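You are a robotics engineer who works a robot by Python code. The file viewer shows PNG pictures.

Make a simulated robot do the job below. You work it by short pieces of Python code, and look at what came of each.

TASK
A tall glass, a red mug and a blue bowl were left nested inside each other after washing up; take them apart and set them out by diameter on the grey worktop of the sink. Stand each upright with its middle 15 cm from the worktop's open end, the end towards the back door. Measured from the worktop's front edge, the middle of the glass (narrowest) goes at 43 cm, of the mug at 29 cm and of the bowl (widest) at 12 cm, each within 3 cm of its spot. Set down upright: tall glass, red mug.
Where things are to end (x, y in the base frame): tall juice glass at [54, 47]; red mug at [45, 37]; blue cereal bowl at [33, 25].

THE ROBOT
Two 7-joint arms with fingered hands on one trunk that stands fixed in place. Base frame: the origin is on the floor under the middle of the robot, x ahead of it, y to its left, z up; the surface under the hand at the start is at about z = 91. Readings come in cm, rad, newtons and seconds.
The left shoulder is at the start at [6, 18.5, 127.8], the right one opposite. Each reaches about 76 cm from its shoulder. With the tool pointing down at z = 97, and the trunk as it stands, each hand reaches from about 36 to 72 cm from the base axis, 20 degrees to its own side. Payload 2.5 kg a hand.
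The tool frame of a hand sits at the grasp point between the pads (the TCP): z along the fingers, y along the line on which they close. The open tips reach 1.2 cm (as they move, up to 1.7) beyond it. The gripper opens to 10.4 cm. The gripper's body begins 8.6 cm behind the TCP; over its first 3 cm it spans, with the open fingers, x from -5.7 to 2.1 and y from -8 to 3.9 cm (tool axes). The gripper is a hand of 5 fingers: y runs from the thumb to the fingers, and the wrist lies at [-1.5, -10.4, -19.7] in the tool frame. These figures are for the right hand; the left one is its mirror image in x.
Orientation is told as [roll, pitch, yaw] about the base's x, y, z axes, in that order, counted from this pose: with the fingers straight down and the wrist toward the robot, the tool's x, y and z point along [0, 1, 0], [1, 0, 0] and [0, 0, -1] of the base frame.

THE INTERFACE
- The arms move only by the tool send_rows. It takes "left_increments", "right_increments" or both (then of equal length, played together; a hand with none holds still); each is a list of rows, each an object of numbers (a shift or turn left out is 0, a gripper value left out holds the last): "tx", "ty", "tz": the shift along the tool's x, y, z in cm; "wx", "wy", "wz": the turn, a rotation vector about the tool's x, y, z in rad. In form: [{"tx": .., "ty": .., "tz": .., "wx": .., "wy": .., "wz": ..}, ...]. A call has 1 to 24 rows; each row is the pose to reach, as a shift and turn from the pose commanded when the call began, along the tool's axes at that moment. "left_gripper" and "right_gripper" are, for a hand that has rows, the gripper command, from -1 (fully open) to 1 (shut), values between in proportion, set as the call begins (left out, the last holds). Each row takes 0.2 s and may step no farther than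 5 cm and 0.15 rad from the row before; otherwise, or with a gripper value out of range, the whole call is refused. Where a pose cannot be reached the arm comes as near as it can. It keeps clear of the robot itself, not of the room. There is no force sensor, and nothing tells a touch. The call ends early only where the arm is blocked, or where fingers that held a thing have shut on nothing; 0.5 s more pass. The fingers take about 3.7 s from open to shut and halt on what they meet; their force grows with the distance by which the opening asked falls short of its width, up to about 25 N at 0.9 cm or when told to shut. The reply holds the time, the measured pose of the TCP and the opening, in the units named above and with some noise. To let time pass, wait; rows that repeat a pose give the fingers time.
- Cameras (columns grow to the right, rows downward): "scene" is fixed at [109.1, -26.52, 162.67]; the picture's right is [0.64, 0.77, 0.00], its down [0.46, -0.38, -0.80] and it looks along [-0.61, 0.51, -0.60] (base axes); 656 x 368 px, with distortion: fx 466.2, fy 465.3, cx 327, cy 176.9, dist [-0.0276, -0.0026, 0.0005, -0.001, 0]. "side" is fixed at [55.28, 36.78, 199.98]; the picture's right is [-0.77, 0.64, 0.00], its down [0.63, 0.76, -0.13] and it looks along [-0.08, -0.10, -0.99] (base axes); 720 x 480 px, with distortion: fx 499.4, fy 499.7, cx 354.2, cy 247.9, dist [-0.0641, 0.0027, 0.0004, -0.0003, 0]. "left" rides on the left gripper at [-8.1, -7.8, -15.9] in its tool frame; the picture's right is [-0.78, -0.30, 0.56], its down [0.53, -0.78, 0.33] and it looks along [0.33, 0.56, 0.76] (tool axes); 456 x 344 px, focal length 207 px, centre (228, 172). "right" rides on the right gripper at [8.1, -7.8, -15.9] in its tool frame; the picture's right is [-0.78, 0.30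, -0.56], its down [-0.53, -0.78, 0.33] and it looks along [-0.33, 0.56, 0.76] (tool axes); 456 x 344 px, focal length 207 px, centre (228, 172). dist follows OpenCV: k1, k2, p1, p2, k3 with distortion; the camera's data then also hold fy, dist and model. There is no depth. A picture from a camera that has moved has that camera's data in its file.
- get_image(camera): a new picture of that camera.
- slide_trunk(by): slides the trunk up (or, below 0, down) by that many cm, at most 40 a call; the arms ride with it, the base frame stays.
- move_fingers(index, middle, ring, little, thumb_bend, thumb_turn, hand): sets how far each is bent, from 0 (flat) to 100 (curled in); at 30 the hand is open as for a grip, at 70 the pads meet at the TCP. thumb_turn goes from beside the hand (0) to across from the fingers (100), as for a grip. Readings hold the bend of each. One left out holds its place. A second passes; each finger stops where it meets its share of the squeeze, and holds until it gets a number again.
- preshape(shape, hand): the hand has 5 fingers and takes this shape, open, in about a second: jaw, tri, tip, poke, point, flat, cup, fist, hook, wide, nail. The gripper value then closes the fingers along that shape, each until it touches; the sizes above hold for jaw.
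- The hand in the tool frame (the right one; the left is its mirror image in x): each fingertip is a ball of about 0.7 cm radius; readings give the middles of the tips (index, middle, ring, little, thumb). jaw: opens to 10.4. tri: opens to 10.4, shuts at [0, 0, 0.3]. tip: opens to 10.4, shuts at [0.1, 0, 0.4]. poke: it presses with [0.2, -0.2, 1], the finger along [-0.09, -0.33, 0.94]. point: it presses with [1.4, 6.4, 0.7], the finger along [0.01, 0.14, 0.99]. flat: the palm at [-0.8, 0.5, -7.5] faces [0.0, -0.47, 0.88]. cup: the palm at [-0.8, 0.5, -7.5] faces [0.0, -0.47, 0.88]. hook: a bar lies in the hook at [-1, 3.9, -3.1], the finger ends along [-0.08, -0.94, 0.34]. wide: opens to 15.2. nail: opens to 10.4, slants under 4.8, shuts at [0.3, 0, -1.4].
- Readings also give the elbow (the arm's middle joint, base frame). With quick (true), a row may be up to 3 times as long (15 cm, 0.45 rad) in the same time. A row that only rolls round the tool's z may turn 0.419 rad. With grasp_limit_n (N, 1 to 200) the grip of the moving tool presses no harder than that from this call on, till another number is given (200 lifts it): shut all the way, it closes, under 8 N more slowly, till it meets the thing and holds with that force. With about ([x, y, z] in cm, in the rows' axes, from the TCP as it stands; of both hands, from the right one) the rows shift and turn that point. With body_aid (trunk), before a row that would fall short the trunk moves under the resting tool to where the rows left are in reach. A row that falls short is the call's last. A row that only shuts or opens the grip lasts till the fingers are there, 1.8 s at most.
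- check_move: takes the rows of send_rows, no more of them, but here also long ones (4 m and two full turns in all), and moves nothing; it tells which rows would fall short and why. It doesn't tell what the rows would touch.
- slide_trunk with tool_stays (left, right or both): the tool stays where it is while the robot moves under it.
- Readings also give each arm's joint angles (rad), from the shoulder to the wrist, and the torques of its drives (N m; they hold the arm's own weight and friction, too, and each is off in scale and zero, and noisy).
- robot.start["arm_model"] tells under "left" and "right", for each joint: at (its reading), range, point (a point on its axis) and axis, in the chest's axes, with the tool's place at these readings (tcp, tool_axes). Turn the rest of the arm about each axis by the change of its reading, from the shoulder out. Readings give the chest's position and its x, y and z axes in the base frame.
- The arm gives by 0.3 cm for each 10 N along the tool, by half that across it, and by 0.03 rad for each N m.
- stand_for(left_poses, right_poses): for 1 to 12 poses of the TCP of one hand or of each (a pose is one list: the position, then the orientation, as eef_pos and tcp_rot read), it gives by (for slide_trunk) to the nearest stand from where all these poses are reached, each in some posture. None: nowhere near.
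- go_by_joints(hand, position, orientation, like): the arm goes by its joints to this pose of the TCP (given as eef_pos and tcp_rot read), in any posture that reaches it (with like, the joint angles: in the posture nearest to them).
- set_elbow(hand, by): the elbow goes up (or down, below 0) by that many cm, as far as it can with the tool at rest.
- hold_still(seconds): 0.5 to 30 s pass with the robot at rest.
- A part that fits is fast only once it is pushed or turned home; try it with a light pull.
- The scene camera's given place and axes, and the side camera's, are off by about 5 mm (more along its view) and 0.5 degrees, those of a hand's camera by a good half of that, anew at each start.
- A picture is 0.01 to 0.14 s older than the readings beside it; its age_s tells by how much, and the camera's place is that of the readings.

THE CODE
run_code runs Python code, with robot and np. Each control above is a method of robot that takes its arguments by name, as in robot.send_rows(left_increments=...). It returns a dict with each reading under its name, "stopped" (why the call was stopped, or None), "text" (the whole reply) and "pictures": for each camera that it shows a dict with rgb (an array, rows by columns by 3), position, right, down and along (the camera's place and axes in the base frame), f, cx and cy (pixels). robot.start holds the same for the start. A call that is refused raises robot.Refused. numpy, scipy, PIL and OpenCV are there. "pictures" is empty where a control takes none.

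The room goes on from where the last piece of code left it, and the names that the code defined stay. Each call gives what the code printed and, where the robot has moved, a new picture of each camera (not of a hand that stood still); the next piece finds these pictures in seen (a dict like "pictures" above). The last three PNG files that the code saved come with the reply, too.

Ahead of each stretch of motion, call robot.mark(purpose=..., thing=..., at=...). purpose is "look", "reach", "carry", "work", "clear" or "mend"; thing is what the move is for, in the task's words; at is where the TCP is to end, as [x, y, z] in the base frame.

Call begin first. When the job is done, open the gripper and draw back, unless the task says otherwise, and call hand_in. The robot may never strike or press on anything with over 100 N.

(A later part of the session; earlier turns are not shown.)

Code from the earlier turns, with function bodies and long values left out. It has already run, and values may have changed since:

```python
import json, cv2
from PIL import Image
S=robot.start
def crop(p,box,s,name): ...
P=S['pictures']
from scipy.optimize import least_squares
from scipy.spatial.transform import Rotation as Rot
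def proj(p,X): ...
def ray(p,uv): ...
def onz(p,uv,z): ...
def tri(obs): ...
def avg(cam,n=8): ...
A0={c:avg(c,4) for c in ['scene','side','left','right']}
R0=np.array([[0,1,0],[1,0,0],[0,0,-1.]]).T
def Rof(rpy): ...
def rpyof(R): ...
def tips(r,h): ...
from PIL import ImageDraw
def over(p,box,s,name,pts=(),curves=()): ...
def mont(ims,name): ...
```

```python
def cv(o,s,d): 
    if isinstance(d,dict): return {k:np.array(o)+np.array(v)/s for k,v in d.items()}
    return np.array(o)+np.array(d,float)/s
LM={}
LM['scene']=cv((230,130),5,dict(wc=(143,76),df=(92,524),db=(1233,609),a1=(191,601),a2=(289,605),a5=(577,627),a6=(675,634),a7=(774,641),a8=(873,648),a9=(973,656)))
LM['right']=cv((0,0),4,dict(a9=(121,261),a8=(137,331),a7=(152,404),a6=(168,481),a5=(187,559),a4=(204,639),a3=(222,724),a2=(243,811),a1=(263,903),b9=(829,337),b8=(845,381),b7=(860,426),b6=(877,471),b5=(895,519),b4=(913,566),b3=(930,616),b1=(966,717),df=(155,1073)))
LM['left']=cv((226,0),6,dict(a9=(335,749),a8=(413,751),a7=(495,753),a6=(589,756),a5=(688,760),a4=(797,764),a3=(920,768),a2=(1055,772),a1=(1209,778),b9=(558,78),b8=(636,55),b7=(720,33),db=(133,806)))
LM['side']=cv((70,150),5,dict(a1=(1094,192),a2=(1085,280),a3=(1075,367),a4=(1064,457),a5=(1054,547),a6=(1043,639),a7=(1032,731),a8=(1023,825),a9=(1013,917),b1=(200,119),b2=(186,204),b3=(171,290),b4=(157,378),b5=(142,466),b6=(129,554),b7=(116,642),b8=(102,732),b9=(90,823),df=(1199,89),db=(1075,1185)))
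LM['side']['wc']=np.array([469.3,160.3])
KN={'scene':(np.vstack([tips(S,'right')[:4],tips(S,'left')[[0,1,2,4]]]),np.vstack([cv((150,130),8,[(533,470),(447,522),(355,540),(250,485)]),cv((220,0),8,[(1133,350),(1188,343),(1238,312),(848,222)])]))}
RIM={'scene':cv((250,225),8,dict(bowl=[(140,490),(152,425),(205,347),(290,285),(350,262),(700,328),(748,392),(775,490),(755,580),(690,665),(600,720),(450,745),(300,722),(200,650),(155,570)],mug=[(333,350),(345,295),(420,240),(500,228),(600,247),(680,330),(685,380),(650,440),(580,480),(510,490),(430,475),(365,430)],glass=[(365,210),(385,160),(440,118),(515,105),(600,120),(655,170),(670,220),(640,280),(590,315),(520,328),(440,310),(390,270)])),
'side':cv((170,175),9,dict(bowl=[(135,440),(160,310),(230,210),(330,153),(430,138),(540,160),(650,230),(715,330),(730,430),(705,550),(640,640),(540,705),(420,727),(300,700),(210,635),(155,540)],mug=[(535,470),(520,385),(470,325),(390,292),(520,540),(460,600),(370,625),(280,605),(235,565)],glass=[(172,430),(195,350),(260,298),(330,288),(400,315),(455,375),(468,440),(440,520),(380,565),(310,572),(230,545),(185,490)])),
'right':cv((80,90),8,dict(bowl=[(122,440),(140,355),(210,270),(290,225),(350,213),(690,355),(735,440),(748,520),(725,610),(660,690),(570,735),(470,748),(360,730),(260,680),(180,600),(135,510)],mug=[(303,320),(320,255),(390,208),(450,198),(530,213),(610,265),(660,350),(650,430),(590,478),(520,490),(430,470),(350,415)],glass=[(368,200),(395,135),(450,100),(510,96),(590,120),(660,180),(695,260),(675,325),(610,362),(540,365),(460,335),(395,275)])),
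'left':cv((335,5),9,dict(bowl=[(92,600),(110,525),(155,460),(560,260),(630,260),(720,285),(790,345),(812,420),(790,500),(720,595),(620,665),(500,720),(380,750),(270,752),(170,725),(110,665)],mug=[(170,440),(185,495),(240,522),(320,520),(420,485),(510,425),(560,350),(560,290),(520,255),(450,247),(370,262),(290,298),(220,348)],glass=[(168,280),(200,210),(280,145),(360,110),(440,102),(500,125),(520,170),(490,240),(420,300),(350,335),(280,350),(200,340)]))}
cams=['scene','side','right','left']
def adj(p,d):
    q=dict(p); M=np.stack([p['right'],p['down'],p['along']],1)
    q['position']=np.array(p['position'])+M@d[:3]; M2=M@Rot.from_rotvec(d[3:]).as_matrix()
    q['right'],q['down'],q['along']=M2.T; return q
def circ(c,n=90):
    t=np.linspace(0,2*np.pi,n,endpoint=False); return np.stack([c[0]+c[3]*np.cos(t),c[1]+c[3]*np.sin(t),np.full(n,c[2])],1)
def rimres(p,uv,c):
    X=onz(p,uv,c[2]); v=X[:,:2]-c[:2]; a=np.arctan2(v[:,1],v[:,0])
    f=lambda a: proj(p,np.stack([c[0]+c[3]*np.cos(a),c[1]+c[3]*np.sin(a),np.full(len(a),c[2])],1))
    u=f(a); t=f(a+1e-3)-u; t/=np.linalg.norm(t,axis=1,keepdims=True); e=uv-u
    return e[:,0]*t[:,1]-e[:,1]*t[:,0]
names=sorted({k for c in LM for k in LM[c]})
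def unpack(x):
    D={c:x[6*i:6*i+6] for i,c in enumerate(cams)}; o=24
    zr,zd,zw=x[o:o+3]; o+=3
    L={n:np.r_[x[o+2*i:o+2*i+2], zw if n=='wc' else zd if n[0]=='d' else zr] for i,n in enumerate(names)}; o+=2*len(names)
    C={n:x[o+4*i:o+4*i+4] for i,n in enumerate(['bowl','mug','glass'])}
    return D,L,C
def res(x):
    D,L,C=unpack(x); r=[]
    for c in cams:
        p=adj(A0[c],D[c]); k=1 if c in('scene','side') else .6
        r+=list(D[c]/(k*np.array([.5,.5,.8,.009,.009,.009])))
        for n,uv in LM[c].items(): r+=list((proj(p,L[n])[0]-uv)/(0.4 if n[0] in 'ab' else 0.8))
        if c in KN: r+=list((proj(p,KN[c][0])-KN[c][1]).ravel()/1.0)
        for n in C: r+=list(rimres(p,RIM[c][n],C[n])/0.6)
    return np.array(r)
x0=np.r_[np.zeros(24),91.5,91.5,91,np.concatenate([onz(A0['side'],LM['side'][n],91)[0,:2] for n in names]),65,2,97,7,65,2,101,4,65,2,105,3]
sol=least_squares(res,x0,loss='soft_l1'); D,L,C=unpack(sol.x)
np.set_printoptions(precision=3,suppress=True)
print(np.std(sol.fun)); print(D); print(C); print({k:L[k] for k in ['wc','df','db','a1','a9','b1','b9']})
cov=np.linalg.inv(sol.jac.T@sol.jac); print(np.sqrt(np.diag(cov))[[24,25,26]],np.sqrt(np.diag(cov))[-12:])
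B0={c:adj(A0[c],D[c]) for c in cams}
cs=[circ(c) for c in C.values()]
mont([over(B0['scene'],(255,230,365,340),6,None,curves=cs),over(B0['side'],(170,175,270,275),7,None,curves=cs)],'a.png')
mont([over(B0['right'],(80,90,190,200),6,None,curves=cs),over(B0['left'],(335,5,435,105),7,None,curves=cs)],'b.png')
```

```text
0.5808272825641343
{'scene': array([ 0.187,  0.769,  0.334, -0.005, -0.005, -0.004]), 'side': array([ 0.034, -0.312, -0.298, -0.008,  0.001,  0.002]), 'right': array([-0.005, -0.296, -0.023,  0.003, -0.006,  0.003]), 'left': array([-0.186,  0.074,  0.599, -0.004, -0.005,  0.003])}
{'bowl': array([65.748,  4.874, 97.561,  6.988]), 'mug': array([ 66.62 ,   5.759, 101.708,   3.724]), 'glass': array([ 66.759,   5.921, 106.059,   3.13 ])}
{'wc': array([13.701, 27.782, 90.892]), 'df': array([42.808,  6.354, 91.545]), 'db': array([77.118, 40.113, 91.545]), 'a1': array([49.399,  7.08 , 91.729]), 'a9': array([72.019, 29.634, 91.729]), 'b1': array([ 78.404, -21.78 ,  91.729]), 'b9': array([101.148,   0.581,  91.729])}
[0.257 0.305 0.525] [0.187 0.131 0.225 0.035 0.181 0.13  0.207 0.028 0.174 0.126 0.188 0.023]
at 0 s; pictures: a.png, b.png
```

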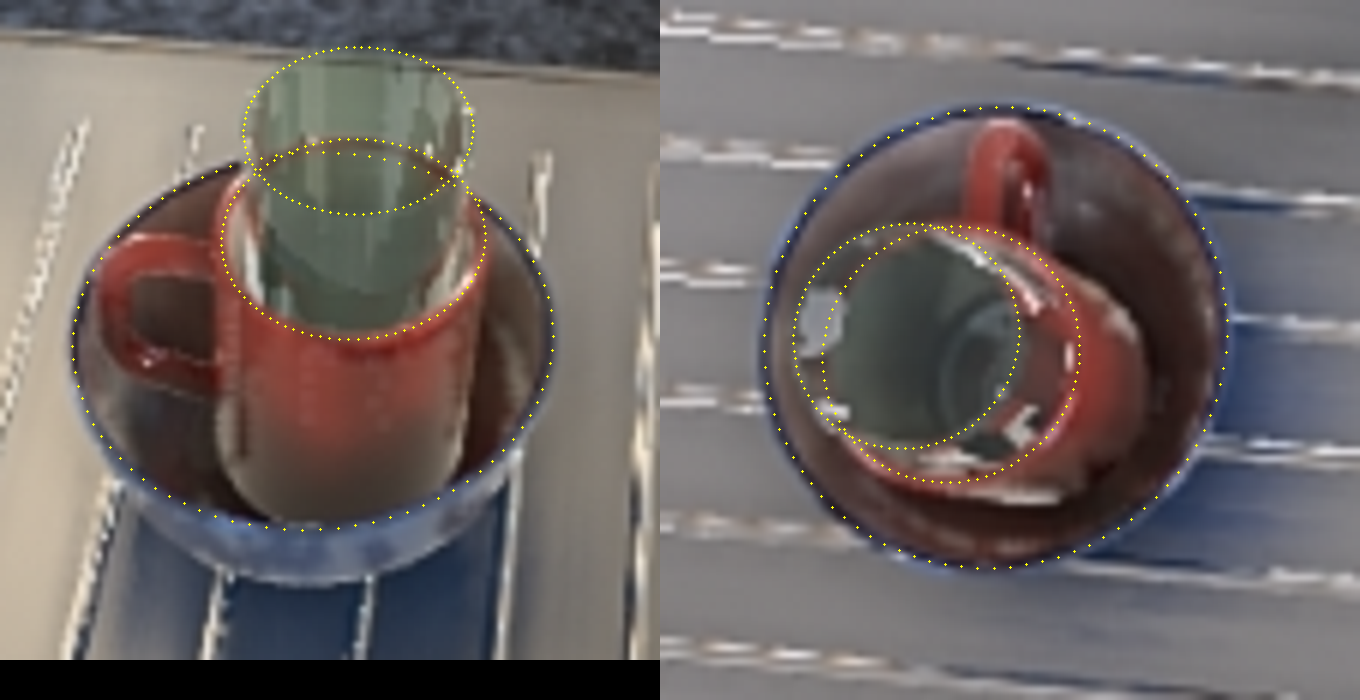

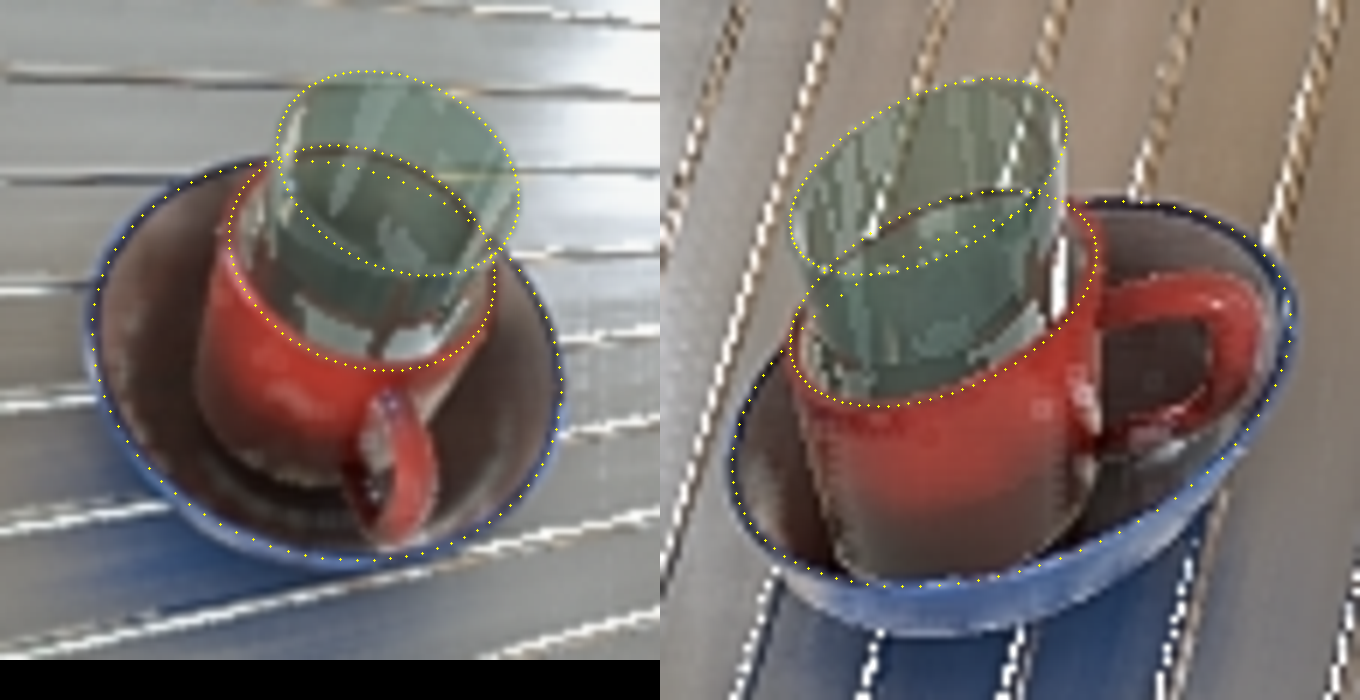

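```python
AM=S['arm_model']; CH=np.array(S['chest position'])
def fk(h,q,ch=None):
    m=AM[h]; R=np.eye(3); t=np.zeros(3); pts=[]
    for i in range(7):
        a=np.array(m['axis'][i]);p=np.array(m['point'][i]); pts.append(R@p+t)
        Ri=Rot.from_rotvec(a/np.linalg.norm(a)*(q[i]-m['at'][i])).as_matrix()
        t=t+R@(p-Ri@p); R=R@Ri
    c=CH if ch is None else ch
    return R@np.array(m['tcp'])+t+c, R@np.array(m['tool_axes']).T, np.array(pts)+c
def ik(h,p,R,q0):
    rg=np.array(AM[h]['range']); q0=np.clip(q0,rg[:,0]+1e-3,rg[:,1]-1e-3)
    def f(q):
        a,b,_=fk(h,q); return np.r_[a-p,20*Rot.from_matrix(b@R.T).as_rotvec(),0.05*(q-q0)]
    s=least_squares(f,q0,bounds=(rg[:,0],rg[:,1])); return s.x,np.linalg.norm(s.fun[:6]),np.min(np.minimum(s.x-rg[:,0],rg[:,1]-s.x))
def Rt(yaw,ty=0,tx=0):
    return Rot.from_euler('z',yaw,degrees=True).as_matrix()@R0@Rot.from_euler('x',tx,degrees=True).as_matrix()@Rot.from_euler('y',ty,degrees=True).as_matrix()
CMD={h:[np.array(S[h+'_eef_pos'],float),Rof([0,0,0.001])] for h in('left','right')}
def rows(h,poses):
    p0,Rr=CMD[h]; out=[]
    for p,R in poses:
        t=Rr.T@(np.array(p)-p0); w=Rot.from_matrix(Rr.T@R).as_rotvec()
        out.append(dict(zip(['tx','ty','tz','wx','wy','wz'],map(float,np.r_[t,w]))))
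    return out
print(Rt(20,-15), Rt(20,-15)@[1.5,-10.4,-19.7])
q=np.array(S['left_joint angles'])
seq=[((66.8,5.6,111),Rt(20,-15)),((66.8,5.6,104),Rt(20,-15)),((66.8,5.6,115.5),Rt(20,-15)),((54.4,47,106),Rt(45,-15)),((54.4,47,102),Rt(45,-15)),((66.8,5,99.7),Rt(15,-15)),((45,37,98),Rt(45,-15))]
for p,R in seq:
    q,e,m=ik('left',np.array(p),R,q); print(p,q,round(e,2),round(m,2),fk('left',q)[2][3])
print(robot.check_move(left_increments=rows('left',seq))['text'])
for h,sg in(('left',1),('right',-1)):
  for c in [(65.75,4.87),(33,25)]:
    for az in (60,90,120,150):
        a=np.radians(sg*az); p=np.array([c[0]+6.3*np.cos(a),c[1]+6.3*np.sin(a),95]); R=Rt(sg*az,0,40)
        q,e,m=ik(h,p,R,np.array(S[h+'_joint angles'])); print(h,c,az,q,round(e,2),round(m,2),fk(h,q)[2][[3,5]].ravel())
```

```text
[[-0.33   0.94   0.089]
 [ 0.908  0.342 -0.243]
 [-0.259  0.    -0.966]] [-12.012   2.596  18.641]
(66.8, 5.6, 111) [-1.152  2.566  0.976  1.501  1.222 -0.638  1.639] 8.28 0.0 [ 27.872  31.794 136.279]
(66.8, 5.6, 104) [-1.152  2.566  0.811  1.566  1.064 -0.507  1.847] 10.51 0.0 [ 27.873  31.968 135.998]
(66.8, 5.6, 115.5) [-1.152  2.566  1.094  1.456  1.291 -0.738  1.527] 7.47 0.0 [ 27.85   31.692 136.491]
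(54.4, 47, 106) [-1.152  1.966  0.84   1.29   1.365 -0.715  1.155] 0.0 0.0 [ 17.205  42.823 131.297]
(54.4, 47, 102) [-1.152  2.05   0.618  1.258  1.407 -0.528  1.257] 0.0 0.0 [ 18.883  41.903 131.72 ]
(66.8, 5, 99.7) [-1.152  2.566  0.723  1.598  0.943 -0.408  1.925] 12.52 0.0 [ 27.859  32.075 135.858]
(45, 37, 98) [-1.018  1.813  0.502  1.942  0.661 -0.821  1.961] 0.0 0.13 [ 13.129  44.463 130.124]
left hand would fall short: row 1, 2, 3, 4, 6, 7 (row 1: joint 1, 2 at its end (1 is at the shoulder); short by 11.2 cm and 0.122 rad; another posture of the arm reaches the last pose; with body_aid the robot looks for a place from which the rows are in reach)
left fingertips at the last pose, as now bent (base frame): [[49.6, 40.6, 97.8], [48.6, 41.8, 97.3], [47.4, 43.1, 97.2], [45.8, 44.3, 98.7], [40.9, 32.8, 97.8]]
left (65.75, 4.87) 60 [ 1.35   0.012 -1.248  0.151  1.231 -1.137  1.233] 8.14 0.12 [ 32.403  16.913 122.419  57.928  15.41  117.32 ]
left (65.75, 4.87) 90 [ 1.314  0.004 -0.785  0.151  0.801 -1.265  1.694] 4.33 0.12 [ 32.38   17.165 122.238  57.882  15.907 116.959]
left (65.75, 4.87) 120 [-1.152  2.566  0.626  1.535  2.017 -0.606  2.751] 12.27 0.0 [ 27.833  32.202 135.714  46.163  21.055 120.898]
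left (65.75, 4.87) 150 [-1.152  2.566  0.613  1.548  2.249 -0.58   3.002] 12.4 0.0 [ 27.829  32.219 135.696  45.866  21.093 120.509]
left (33, 25) 60 [ 0.329  1.075 -0.365  1.745  1.162 -1.663  1.378] 0.0 0.34 [ 12.016  41.888 115.575  37.198  35.251 116.831]
left (33, 25) 90 [-0.094  1.327 -0.148  1.959  1.299 -1.422  1.979] 0.0 0.55 [  7.228  44.611 120.765  31.512  35.975 116.831]
left (33, 25) 120 [-0.084  1.753 -0.508  2.198  1.383 -0.939  2.731] 0.0 0.27 [  7.972  45.211 131.506  26.227  33.758 116.831]
left (33, 25) 150 [-0.732  2.566 -0.413  2.314  2.063 -0.013  3.002] 2.18 0.0 [ 22.106  33.862 143.022  24.032  31.966 117.09 ]
right (65.75, 4.87) 60 [ 1.317 -0.15  -0.873  0.151  0.822 -1.127  1.373] 9.04 0.12 [ 31.844 -12.978 122.325  56.829  -7.639 117.111]
right (65.75, 4.87) 90 [ 1.306 -0.158 -0.797  0.151  0.765 -1.227  1.862] 5.21 0.12 [ 31.789 -12.872 122.174  56.721  -7.428 116.818]
right (65.75, 4.87) 120 [ 1.292 -0.224 -0.589  0.151  0.541 -1.318  2.403] 2.08 0.12 [ 31.429 -11.447 122.141  56.015  -4.63  116.756]
right (65.75, 4.87) 150 [ 1.274 -0.338 -0.329  0.151  0.228 -1.358  3.002] 0.8 0.0 [ 30.612  -8.963 122.161  54.41    0.245 116.797]
right (33, 25) 60 [ 0.835 -0.345 -1.019  1.127  0.603 -1.798  2.175] 0.0 0.06 [ 25.021  -7.783 111.853  37.19   14.736 116.826]
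right (33, 25) 90 [ 0.571 -0.356 -0.963  1.419  0.335 -1.961  2.696] 0.0 0.05 [ 20.232  -7.583 107.532  31.501  14.018 116.826]
right (33, 25) 120 [ 0.235 -0.401 -0.933  1.638 -0.016 -1.97   3.002] 2.69 0.0 [ 12.704  -6.496 104.446  25.962  12.878 115.797]
right (33, 25) 150 [-0.249 -0.401 -0.884  1.896 -0.357 -1.696  3.002] 9.93 0.0 [  1.156  -6.551 103.913  20.02    8.938 113.089]
at 0 s; pictures: scene, side
```

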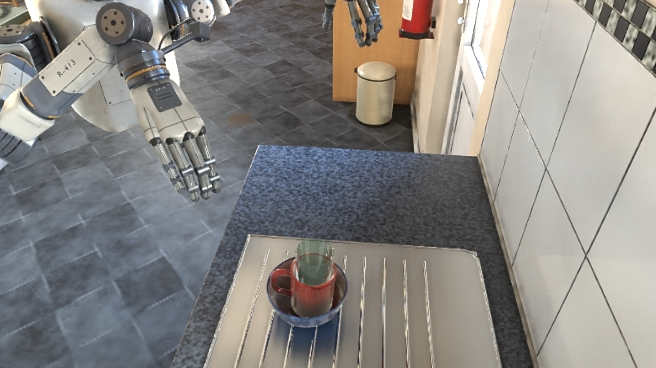

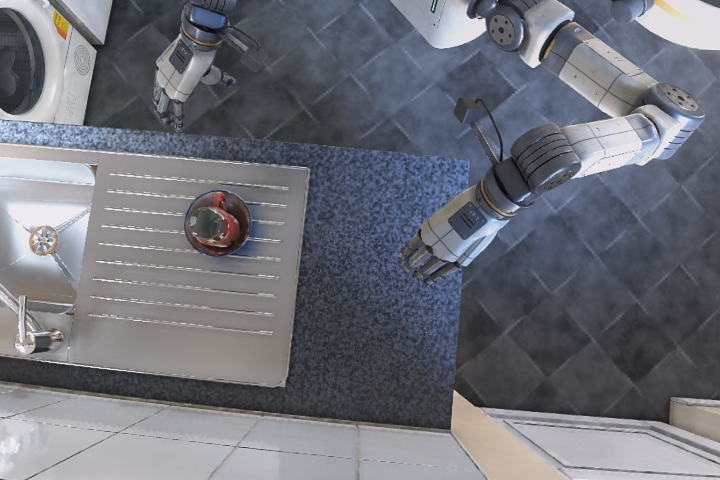

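```python
qs=np.array(S['left_joint angles'])
for g in ([1.3,0.3,-0.9,0.8,0.8,-1.2,0.6],[1.4,0.3,-1.3,0.8,1.3,-1.2,0.4],[1.2,0.1,-0.5,0.8,0.5,-1.2,0.6]):
    q=np.array(g)
    for p,R in [((66.8,5.6,113),Rt(20,-15))]+seq[1:]:
        q,e,m=ik('left',np.array(p),R,q); print(p,q,round(e,2),round(m,2),fk('left',q)[2][3])
    print()
qg,_,_=ik('left',np.array((66.8,5.6,113)),Rt(20,-15),np.array([1.3,0.3,-0.9,0.8,0.8,-1.2,0.6]))
for s in np.linspace(0,1,11):
    p,R,pts=fk('left',qs+(qg-qs)*s); print(p,rpyof(R),pts[3],pts[5])
for c,azs in [((65.75,4.87),(80,100,120)),((33,25),(45,70,90,120))]:
    for az in azs:
        a=np.radians(az); p=np.array([c[0]+6.3*np.cos(a),c[1]+6.3*np.sin(a),95]); R=Rt(az,-35,20)
        q,e,m=ik('left',p,R,qg); print(c,az,q,round(e,2),round(m,2),fk('left',q)[2][[3,5]].ravel())
print(robot.check_move(right_increments=rows('right',[((46,-22,120),Rt(0))]))['text'])
```

```text
(66.8, 5.6, 113) [ 1.407  0.122 -0.933  0.835  0.639 -1.307  0.992] 0.0 0.52 [ 32.729  20.165 124.494]
(66.8, 5.6, 104) [ 1.243  0.129 -0.981  0.823  0.572 -1.137  1.045] 0.0 0.53 [ 31.807  20.303 120.075]
(66.8, 5.6, 115.5) [ 1.461  0.108 -0.919  0.805  0.656 -1.341  0.97 ] 0.0 0.51 [ 32.887  19.798 125.979]
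(54.4, 47, 106) [ 0.964  1.168 -0.806  1.289  0.964 -1.082  0.955] 0.0 0.93 [ 16.484  42.748 122.061]
(54.4, 47, 102) [ 0.884  1.148 -0.828  1.258  0.941 -0.976  0.986] 0.0 1.03 [ 16.369  42.496 120.893]
(66.8, 5, 99.7) [ 1.218  0.122 -1.091  0.727  0.678 -0.966  0.974] 0.0 0.52 [ 31.568  19.994 119.246]
(45, 37, 98) [ 0.884  1.433 -1.245  1.942  0.658 -0.971  1.714] 0.0 0.57 [ 10.613  44.968 124.683]

(66.8, 5.6, 113) [ 1.555  0.191 -1.332  0.834  0.973 -1.186  1.115] 0.0 0.59 [ 32.785  21.686 127.775]
(66.8, 5.6, 104) [ 1.395  0.19  -1.389  0.823  0.886 -1.025  1.188] 0.0 0.59 [ 32.434  21.655 123.378]
(66.8, 5.6, 115.5) [ 1.601  0.176 -1.312  0.805  0.994 -1.224  1.083] 0.0 0.58 [ 32.797  21.292 129.051]
(54.4, 47, 106) [ 1.337  1.239 -1.362  1.289  1.118 -0.947  1.047] 0.0 1.06 [ 16.343  43.375 125.66 ]
(54.4, 47, 102) [ 1.256  1.218 -1.394  1.258  1.091 -0.839  1.094] 0.0 1.17 [ 16.63   43.14  124.594]
(66.8, 5, 99.7) [ 1.352  0.16  -1.485  0.727  0.975 -0.86   1.097] 0.0 0.56 [ 32.267  20.825 122.038]
(45, 37, 98) [ 1.183  1.44  -1.571  1.942  0.662 -0.946  1.755] 0.0 0.57 [ 10.991  44.991 125.643]

(66.8, 5.6, 113) [ 1.304  0.013 -0.58   0.835  0.327 -1.379  0.852] 0.0 0.41 [ 32.401  17.742 122.228]
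(66.8, 5.6, 104) [ 1.134  0.024 -0.618  0.823  0.28  -1.202  0.891] 0.0 0.43 [ 31.077  17.969 117.782]
(66.8, 5.6, 115.5) [ 1.365  0.003 -0.57   0.805  0.34  -1.412  0.838] 0.0 0.4 [ 32.678  17.479 123.853]
(54.4, 47, 106) [ 0.681  0.778  0.021  1.289  0.504 -1.375  0.614] 0.0 0.63 [ 19.547  37.46  114.07 ]
(54.4, 47, 102) [ 0.601  0.75   0.031  1.258  0.491 -1.271  0.616] 0.0 0.74 [ 18.692  36.931 112.597]
(66.8, 5, 99.7) [ 1.05  -0.06  -0.406  0.727  0.147 -1.07   0.698] 0.0 0.34 [ 30.148  16.078 115.926]
(45, 37, 98) [ 0.166  0.308  0.394  1.942  0.162 -1.519  0.551] 0.0 0.49 [ 11.937  27.393 102.886]

[ 38.808  36.196 127.533] [-0.    -0.     0.001] [  5.938  44.346 135.734] [ 28.354  37.68  147.261]
[ 40.987  39.704 125.273] [-0.169 -0.036  0.162] [  6.713  45.317 131.221] [ 29.231  42.629 144.086]
[ 43.598  41.62  121.834] [-0.321 -0.014  0.291] [  8.538  45.416 126.956] [ 31.146  45.859 139.935]
[ 46.776  41.56  117.836] [-0.44   0.044  0.378] [ 11.28   44.636 123.258] [ 34.176  47.042 135.495]
[ 50.415  39.444 113.957] [-0.518  0.116  0.424] [ 14.72   43.005 120.392] [ 38.131  46.048 131.455]
[ 54.23  35.49 110.78] [-0.556  0.182  0.437] [ 18.569  40.577 118.547] [ 42.599  42.946 128.381]
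[ 57.872  30.146 108.689] [-0.554  0.226  0.429] [ 22.498  37.437 117.819] [ 47.033  37.987 126.625]
[ 61.048  23.983 107.86 ] [-0.515  0.237  0.412] [ 26.17   33.692 118.2  ] [ 50.864  31.557 126.289]
[ 63.599  17.569 108.319] [-0.447  0.206  0.392] [ 29.266  29.469 119.582] [ 53.609  24.124 127.238]
[ 65.503  11.356 110.036] [-0.359  0.127  0.372] [ 31.517  24.909 121.769] [ 54.944  16.179 129.165]
[ 66.8   5.6 113. ] [-0.262  0.     0.349] [ 32.729  20.165 124.494] [ 54.742   8.178 131.672]
(65.75, 4.87) 80 [ 1.04   0.078 -0.867  0.725  0.238 -1.197  2.266] 0.0 0.48 [ 29.867  19.066 115.147  53.704   8.733 112.959]
(65.75, 4.87) 100 [ 1.067 -0.022 -0.925  0.659  0.166 -1.4    2.648] 0.0 0.35 [ 30.093  16.299 115.771  53.11    4.379 112.958]
(65.75, 4.87) 120 [ 1.235 -0.284 -1.082  0.151  0.329 -1.379  2.957] 0.32 0.04 [ 30.212   9.226 120.221  53.627   0.313 113.005]
(33, 25) 45 [ 0.917  1.625 -1.566  2.115  0.696 -0.507  2.081] 0.0 0.4 [  6.335  45.55  127.398  25.349  35.075 112.959]
(33, 25) 70 [ 0.896  1.639 -1.641  2.313  0.307 -0.869  2.797] 0.0 0.2 [  5.915  45.555 127.527  21.808  30.894 112.958]
(33, 25) 90 [-0.274 -0.175  0.502  2.426 -0.078 -1.497  1.321] 0.0 0.09 [  0.339  14.74  101.497  20.464  26.716 112.958]
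(33, 25) 120 [-0.344 -0.253  0.196  2.464 -0.612 -1.609  1.917] 0.0 0.05 [ -1.108  12.088 102.37   21.288  20.217 112.959]
every row is in reach
right fingertips at the last pose, as now bent (base frame): [[51.9, -21.3, 119.7], [52.0, -23.0, 119.6], [52.0, -24.7, 120.0], [51.8, -26.2, 121.9], [40.2, -21.9, 119.8]]
at 0 s; pictures: scene, side
```

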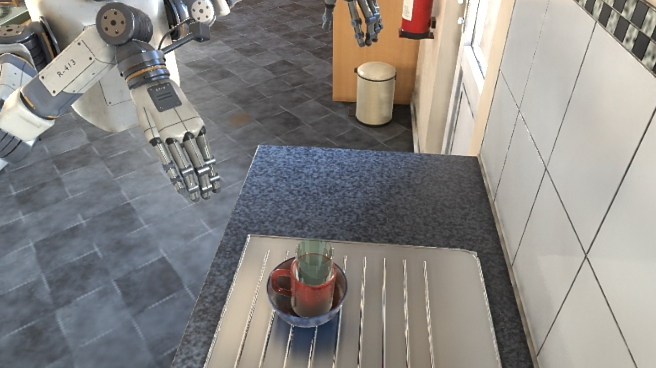

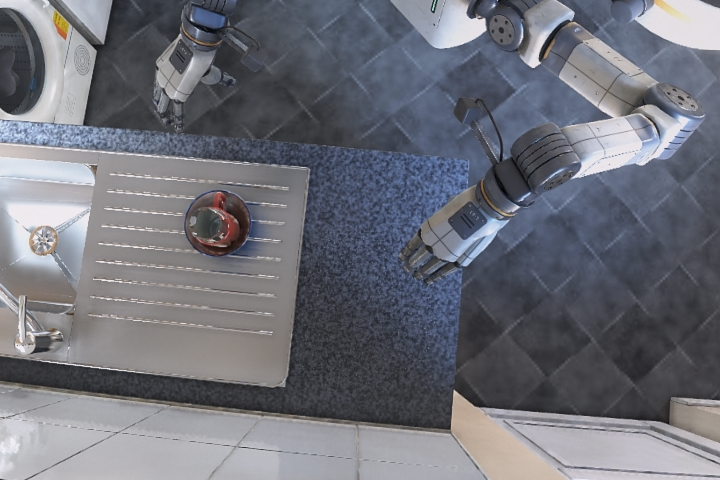

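```python
from scipy.spatial.transform import Slerp
def path(h,wps,step=3.5,blend=4.0,rstep=0.11,n=None,ease=(1,1)):
    """poses along a polyline with rounded corners and eased speed"""
    ps=[CMD[h][0]]+[np.array(w[0],float) for w in wps]; Rs=[CMD[h][1]]+[w[1] for w in wps]
    seg=[max(np.linalg.norm(ps[i+1]-ps[i]),Rot.from_matrix(Rs[i].T@Rs[i+1]).magnitude()*step/rstep,1e-3) for i in range(len(wps))]
    cs=np.r_[0,np.cumsum(seg)]; Ltot=cs[-1]; sl=Slerp(cs,Rot.from_matrix(np.array(Rs))); ps=np.array(ps)
    if n is None: n=min(24,max(3,int(np.ceil(Ltot/step*1.35))))
    t=(np.arange(n)+.5)/n; v=np.ones(n)
    if ease[0]: v=np.minimum(v,0.15+0.85*t/0.3)
    if ease[1]: v=np.minimum(v,0.15+0.85*(1-t)/0.3)
    ss=np.cumsum(v)/v.sum()*Ltot; out=[]
    for s in ss:
        b=max(0,min(blend,s,Ltot-s)); u=np.clip(s+np.linspace(-b,b,21),0,Ltot)
        out.append((np.array([np.interp(u,cs,ps[:,k]).mean() for k in range(3)]),sl(u).mean().as_matrix()))
    return out
def show(r,h='left'):
    print('stopped',r['stopped'],'| t',r['clock'],'| pos',r[h+'_eef_pos'],'rot',r[h+'_tcp_rot'],'open',r[h+'_opening'],'bend',r[h+'_bend'])
    print('  tips',r[h+'_fingertips']); print('  q',r[h+'_joint angles'],'tau',r[h+'_joint torques'],'elbow',r[h+'_elbow'],'chest',r['chest position'])
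def send(h,poses,grip=None,**kw):
    global last
    a={h+'_increments':rows(h,poses)}
    if grip is not None: a[h+'_gripper']=float(grip)
    r=robot.send_rows(**a,**kw); last=r
    CMD[h]=[np.array(poses[-1][0],float),poses[-1][1]]
    show(r,h)
    if r['stopped'] or np.linalg.norm(CMD[h][0]-r[h+'_eef_pos'])>0.6: print('!!',r['text']); raise RuntimeError('fell short')
    return r
robot.mark(purpose='clear',thing='right hand, out of the way to the tall glass',at=[46,-22,120])
rR=send('right',path('right',[((46,-22,120),Rt(0))],step=4))
Rg=Rt(20,-15); hx=np.array([-np.sin(np.radians(20)),np.cos(np.radians(20)),0])
pg=np.r_[C['glass'][:2],104.0]-0.3*hx; pre=pg+[0,0,11]
robot.mark(purpose='reach',thing='tall glass',at=pg.round(1).tolist())
r=robot.go_by_joints(hand='left',position=pre.tolist(),orientation=rpyof(Rg).tolist(),like=[1.46,0.11,-0.92,0.8,0.66,-1.34,0.97]); last=r
show(r); CMD['left']=[pre,Rg]; print(pre,rpyof(Rg))
```

```text
stopped None | t 1.7 | pos [46.09, -21.87, 120.05] rot [-0.001, -0.001, 0.002] open 10.37 bend [30.0, 30.0, 30.0, 30.0, 30.0, 97.0]
  tips [[0.62, 5.81, 0.31], [-1.04, 5.88, 0.36], [-2.77, 5.89, -0.05], [-4.3, 5.66, -1.85], [0.0, -5.93, 0.21]]
  q [1.333, 0.984, -0.785, 1.983, 1.161, -1.735, 0.777] tau [7.75, 1.95, 4.81, 0.0, -0.45, 0.47, -0.01] elbow [21.92, -40.23, 124.93] chest [-0.04, -0.05, 127.53]
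stopped None | t 5.6 | pos [66.81, 5.64, 114.95] rot [-0.264, 0.002, 0.348] open 10.39 bend [30.0, 30.0, 30.0, 30.0, 30.0, 97.0]
  tips [[-0.57, 5.76, 0.29], [1.1, 5.89, 0.4], [2.79, 6.02, -0.06], [4.24, 5.67, -1.91], [0.0, -5.86, 0.24]]
  q [1.436, 0.103, -0.878, 0.813, 0.618, -1.346, 0.958] tau [13.9, -0.25, 2.33, 3.03, -0.31, 0.81, -0.08] elbow [32.93, 19.51, 125.08] chest [0.05, 0.07, 127.71]
[ 66.861   5.639 115.   ] [-0.262  0.     0.349]
at 6 s; pictures: scene, right, left, side
```

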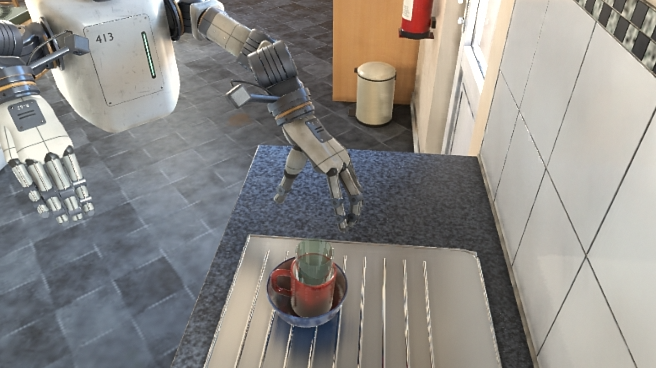

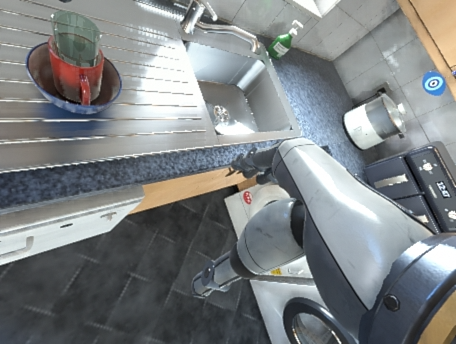

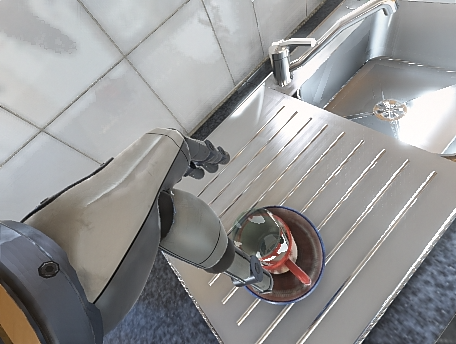

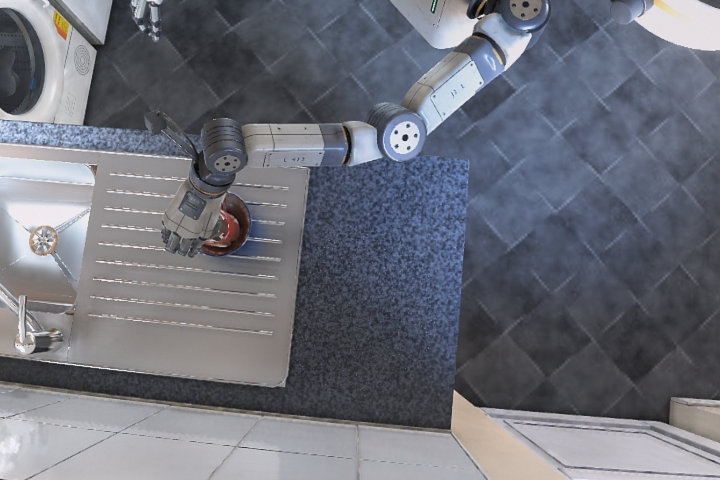

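```python
def look(cs=('scene','side','left','right'),n=3):
    return {c:adj(avg(c,n),D[c]) for c in cs}
V1=look(); r1=last
cs=[circ(c) for c in C.values()]; T=tips(last,'left')
over(V1['left'],(160,120,340,320),5,'a.png',T,cs)
over(V1['scene'],(250,130,390,340),5,'b.png',T,cs)
over(V1['right'],(10,0,140,130),7,'c.png',T,cs)
```

```text
at 6 s; pictures: a.png, b.png, c.png
```

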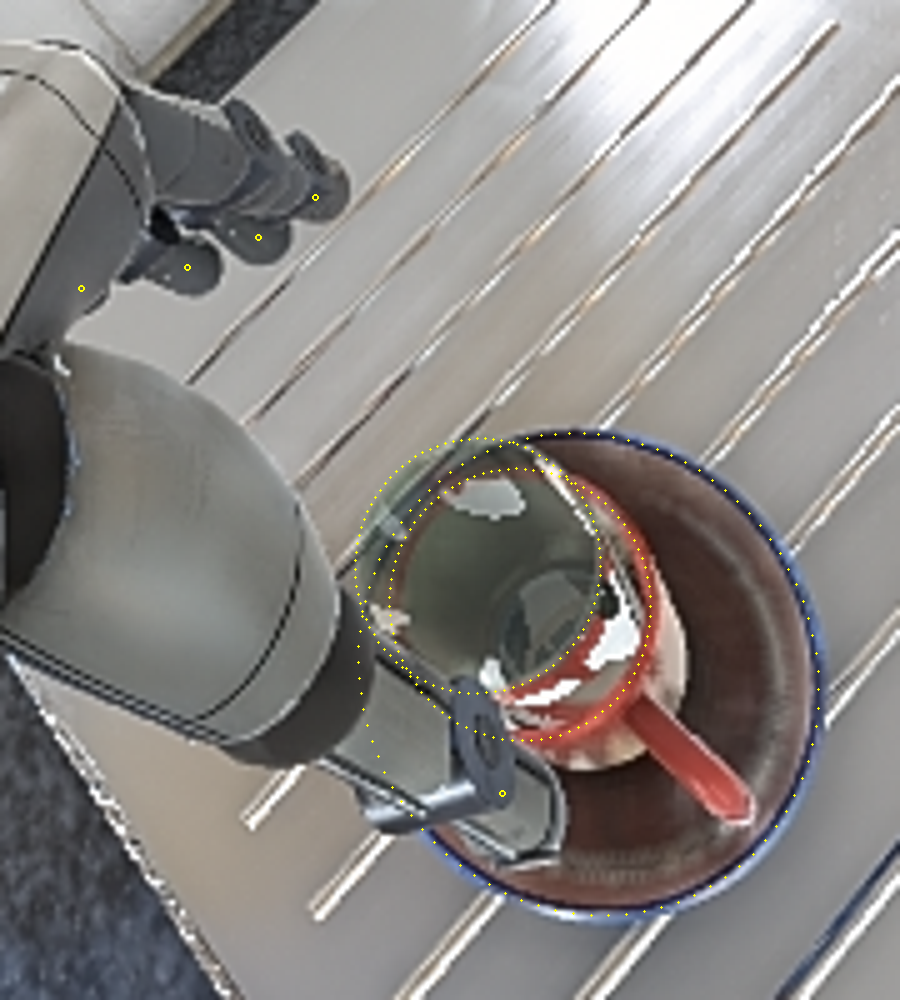

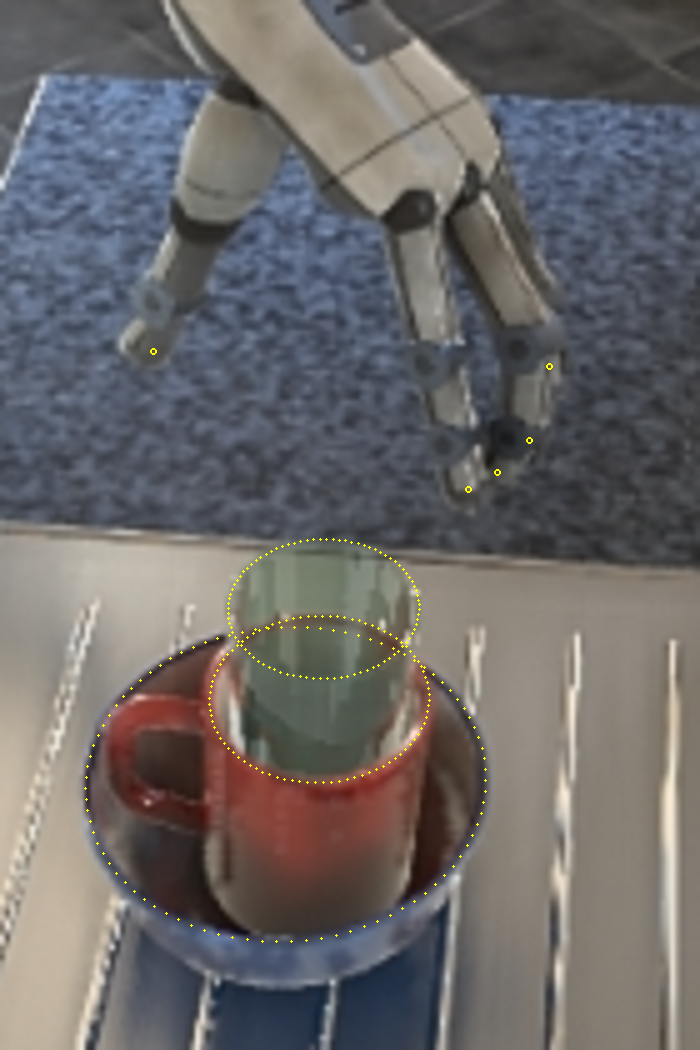

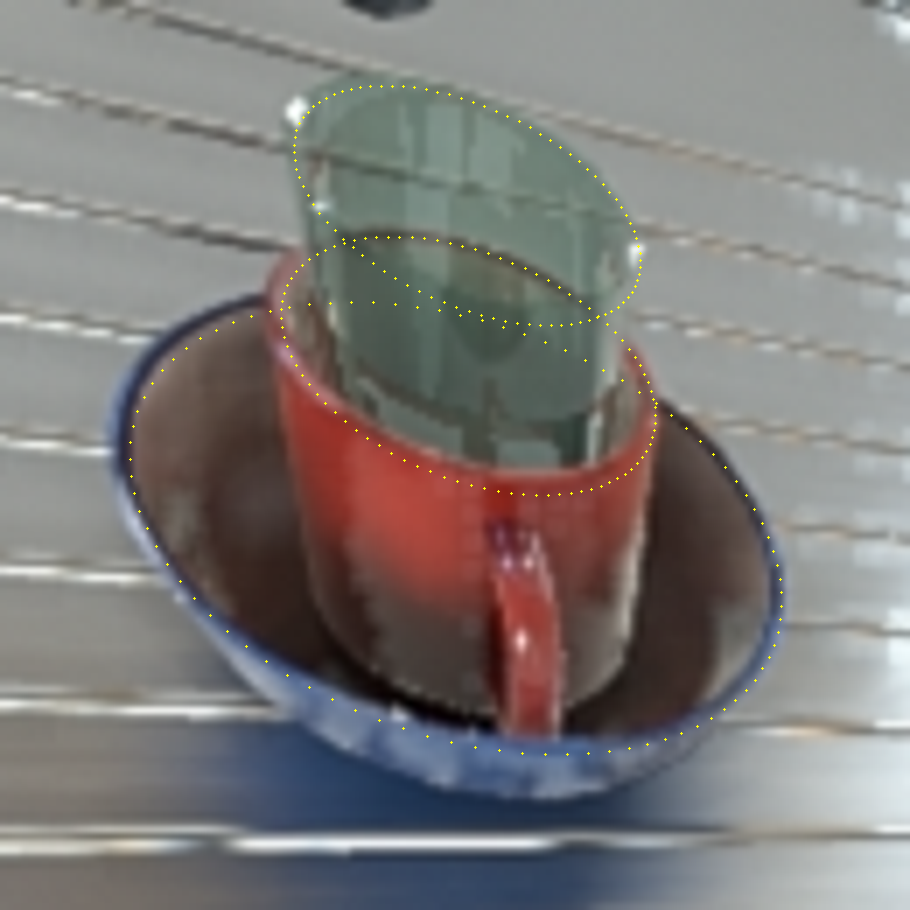

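```python
gv=lambda w: 1-2*w/10.4
pg[2]=103.9
robot.mark(purpose='reach',thing='tall glass',at=pg.round(1).tolist())
send('left',path('left',[(pg,Rg)],step=2.5),grip=gv(8.5))
send('left',[(pg,Rg)],grip=1,grasp_limit_n=15)
V=look(); T=tips(last,'left')
over(V['left'],(160,120,340,320),5,'a.png',T,cs)
over(V['scene'],(250,170,390,340),5,'b.png',T,cs)
over(V['right'],(10,0,140,130),7,'c.png',T,cs)
```

```text
stopped None | t 7.3 | pos [66.79, 5.53, 103.8] rot [-0.265, 0.001, 0.348] open 8.47 bend [37.0, 37.0, 37.0, 38.0, 38.0, 98.0]
  tips [[-0.6, 5.05, 0.42], [1.11, 4.91, 0.44], [2.66, 4.92, 0.02], [4.3, 4.99, -1.62], [-0.01, -4.98, 0.25]]
  q [1.213, 0.119, -0.913, 0.838, 0.518, -1.155, 1.023] tau [12.94, 0.18, 2.15, 3.54, -0.46, 0.7, 0.0] elbow [31.68, 20.0, 119.41] chest [0.05, 0.07, 127.71]
stopped None | t 9.1 | pos [66.77, 5.57, 103.78] rot [-0.262, 0.003, 0.349] open 5.39 bend [48.0, 47.0, 52.0, 52.0, 51.0, 100.0]
  tips [[-0.58, 3.57, 0.42], [1.12, 3.66, 0.31], [2.7, 3.09, 0.02], [4.33, 3.25, -1.18], [0.05, -3.34, 0.33]]
  q [1.213, 0.119, -0.913, 0.838, 0.52, -1.157, 1.023] tau [13.76, -0.5, 2.35, 3.11, -0.43, 0.8, -0.07] elbow [31.68, 20.0, 119.41] chest [0.05, 0.07, 127.71]
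at 9 s; pictures: scene, left, side, a.png, b.png, c.png
```

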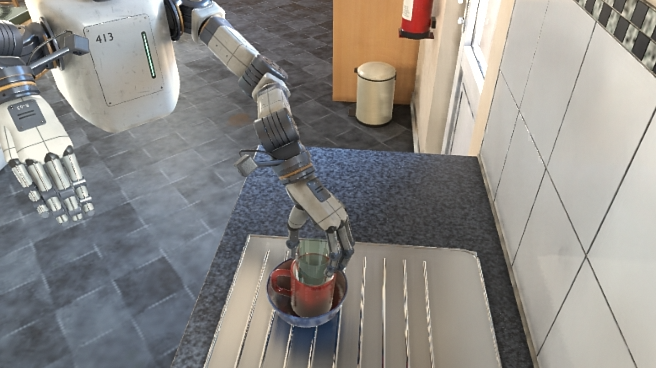

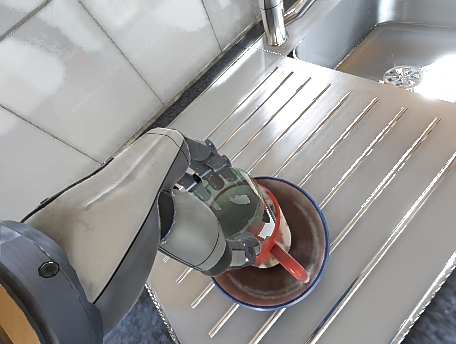

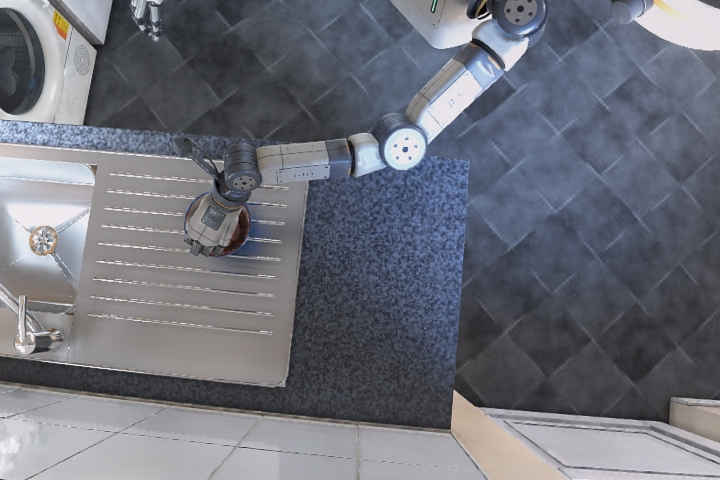

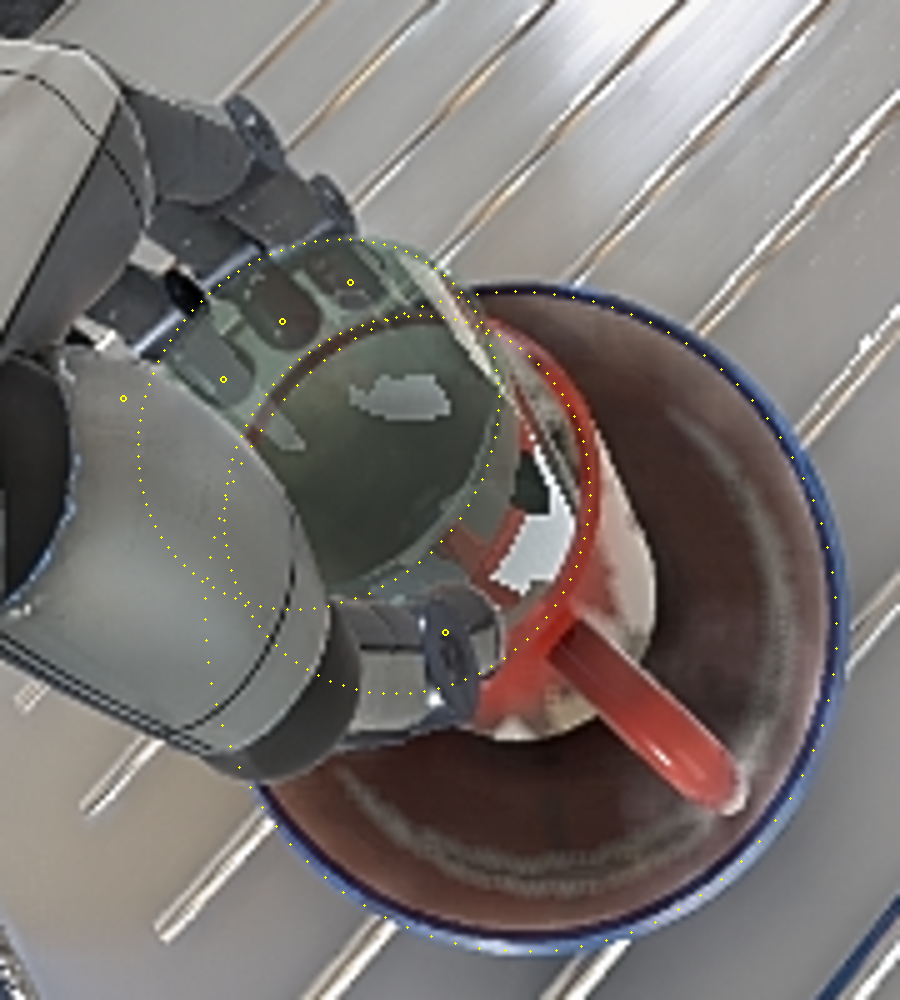

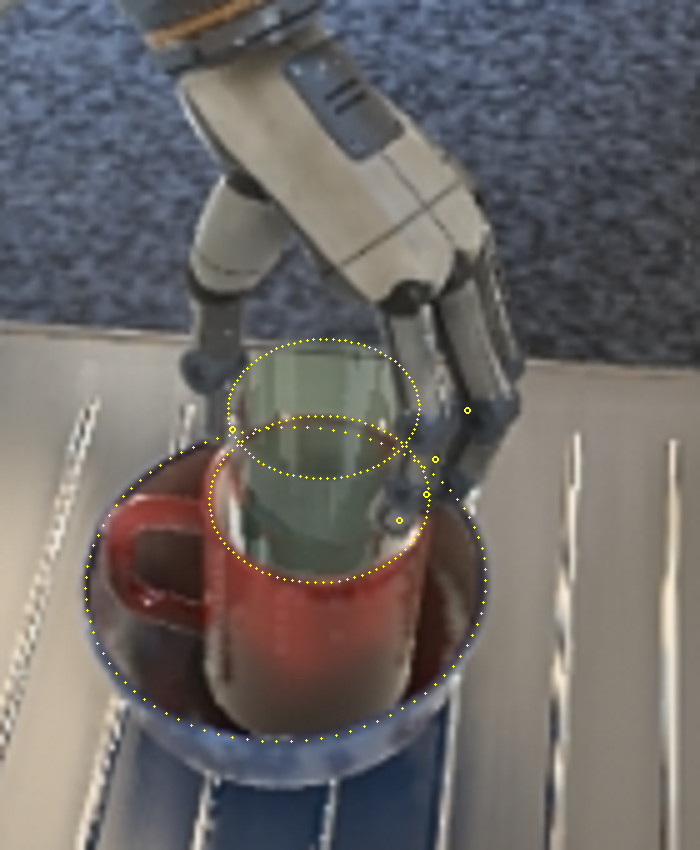

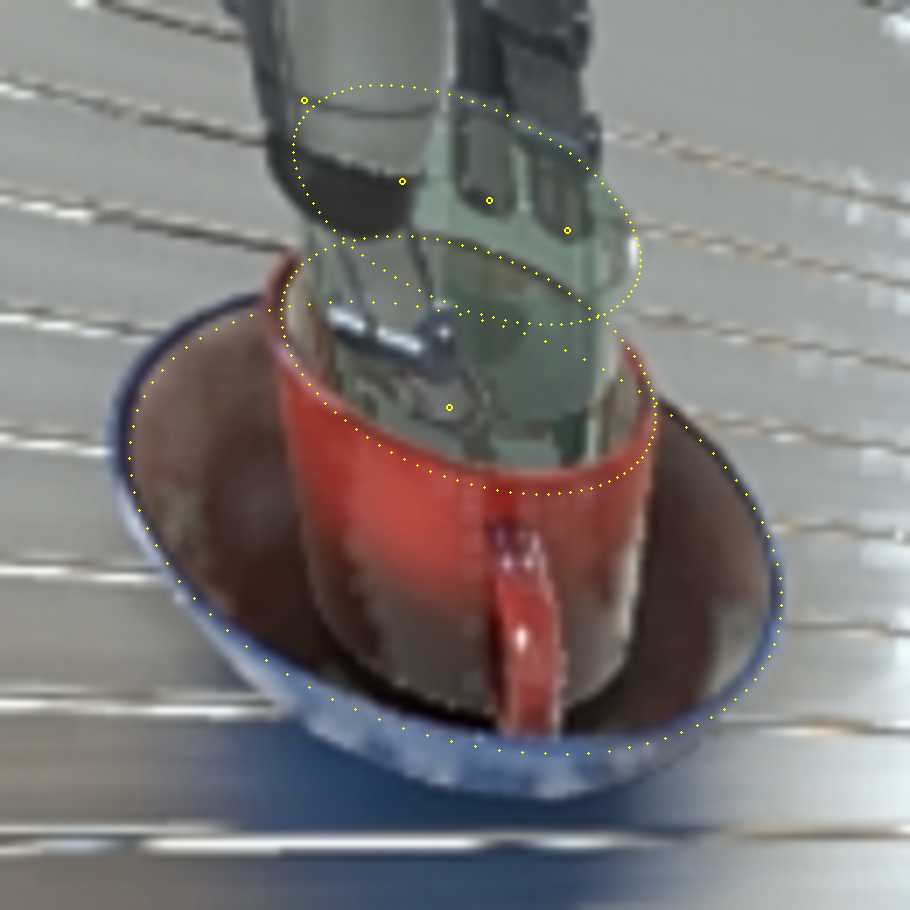

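```python
rg=last
robot.mark(purpose='carry',thing='tall glass',at=[54.5,47.0,102.0])
send('left',path('left',[(pg+[0,0,11.8],Rg)],step=2.0))
V=look(); T=tips(last,'left'); V2=V; r2=last
dz=last['left_eef_pos'][2]-rg['left_eef_pos'][2]
c2=[circ(C['glass']+[0,0,dz,0]),circ(np.r_[C['glass'][:2],93+dz,2.6])]
over(V['left'],(160,120,340,320),5,'a.png',T,c2)
over(V['scene'],(250,140,390,340),5,'b.png',T,c2)
over(V['right'],(10,0,140,130),7,'c.png',T,c2)
```

```text
stopped None | t 11.1 | pos [66.78, 5.66, 115.84] rot [-0.264, 0.003, 0.349] open 5.21 bend [49.0, 48.0, 53.0, 53.0, 51.0, 100.0]
  tips [[-0.64, 3.42, 0.43], [1.1, 3.64, 0.34], [2.84, 2.94, 0.0], [4.28, 3.11, -1.14], [0.05, -3.34, 0.33]]
  q [1.447, 0.099, -0.866, 0.813, 0.616, -1.361, 0.953] tau [14.94, -0.38, 2.65, 3.41, -0.46, 0.98, -0.02] elbow [33.05, 19.51, 125.43] chest [0.07, 0.07, 127.71]
at 11 s; pictures: scene, left, side, a.png, b.png, c.png
```

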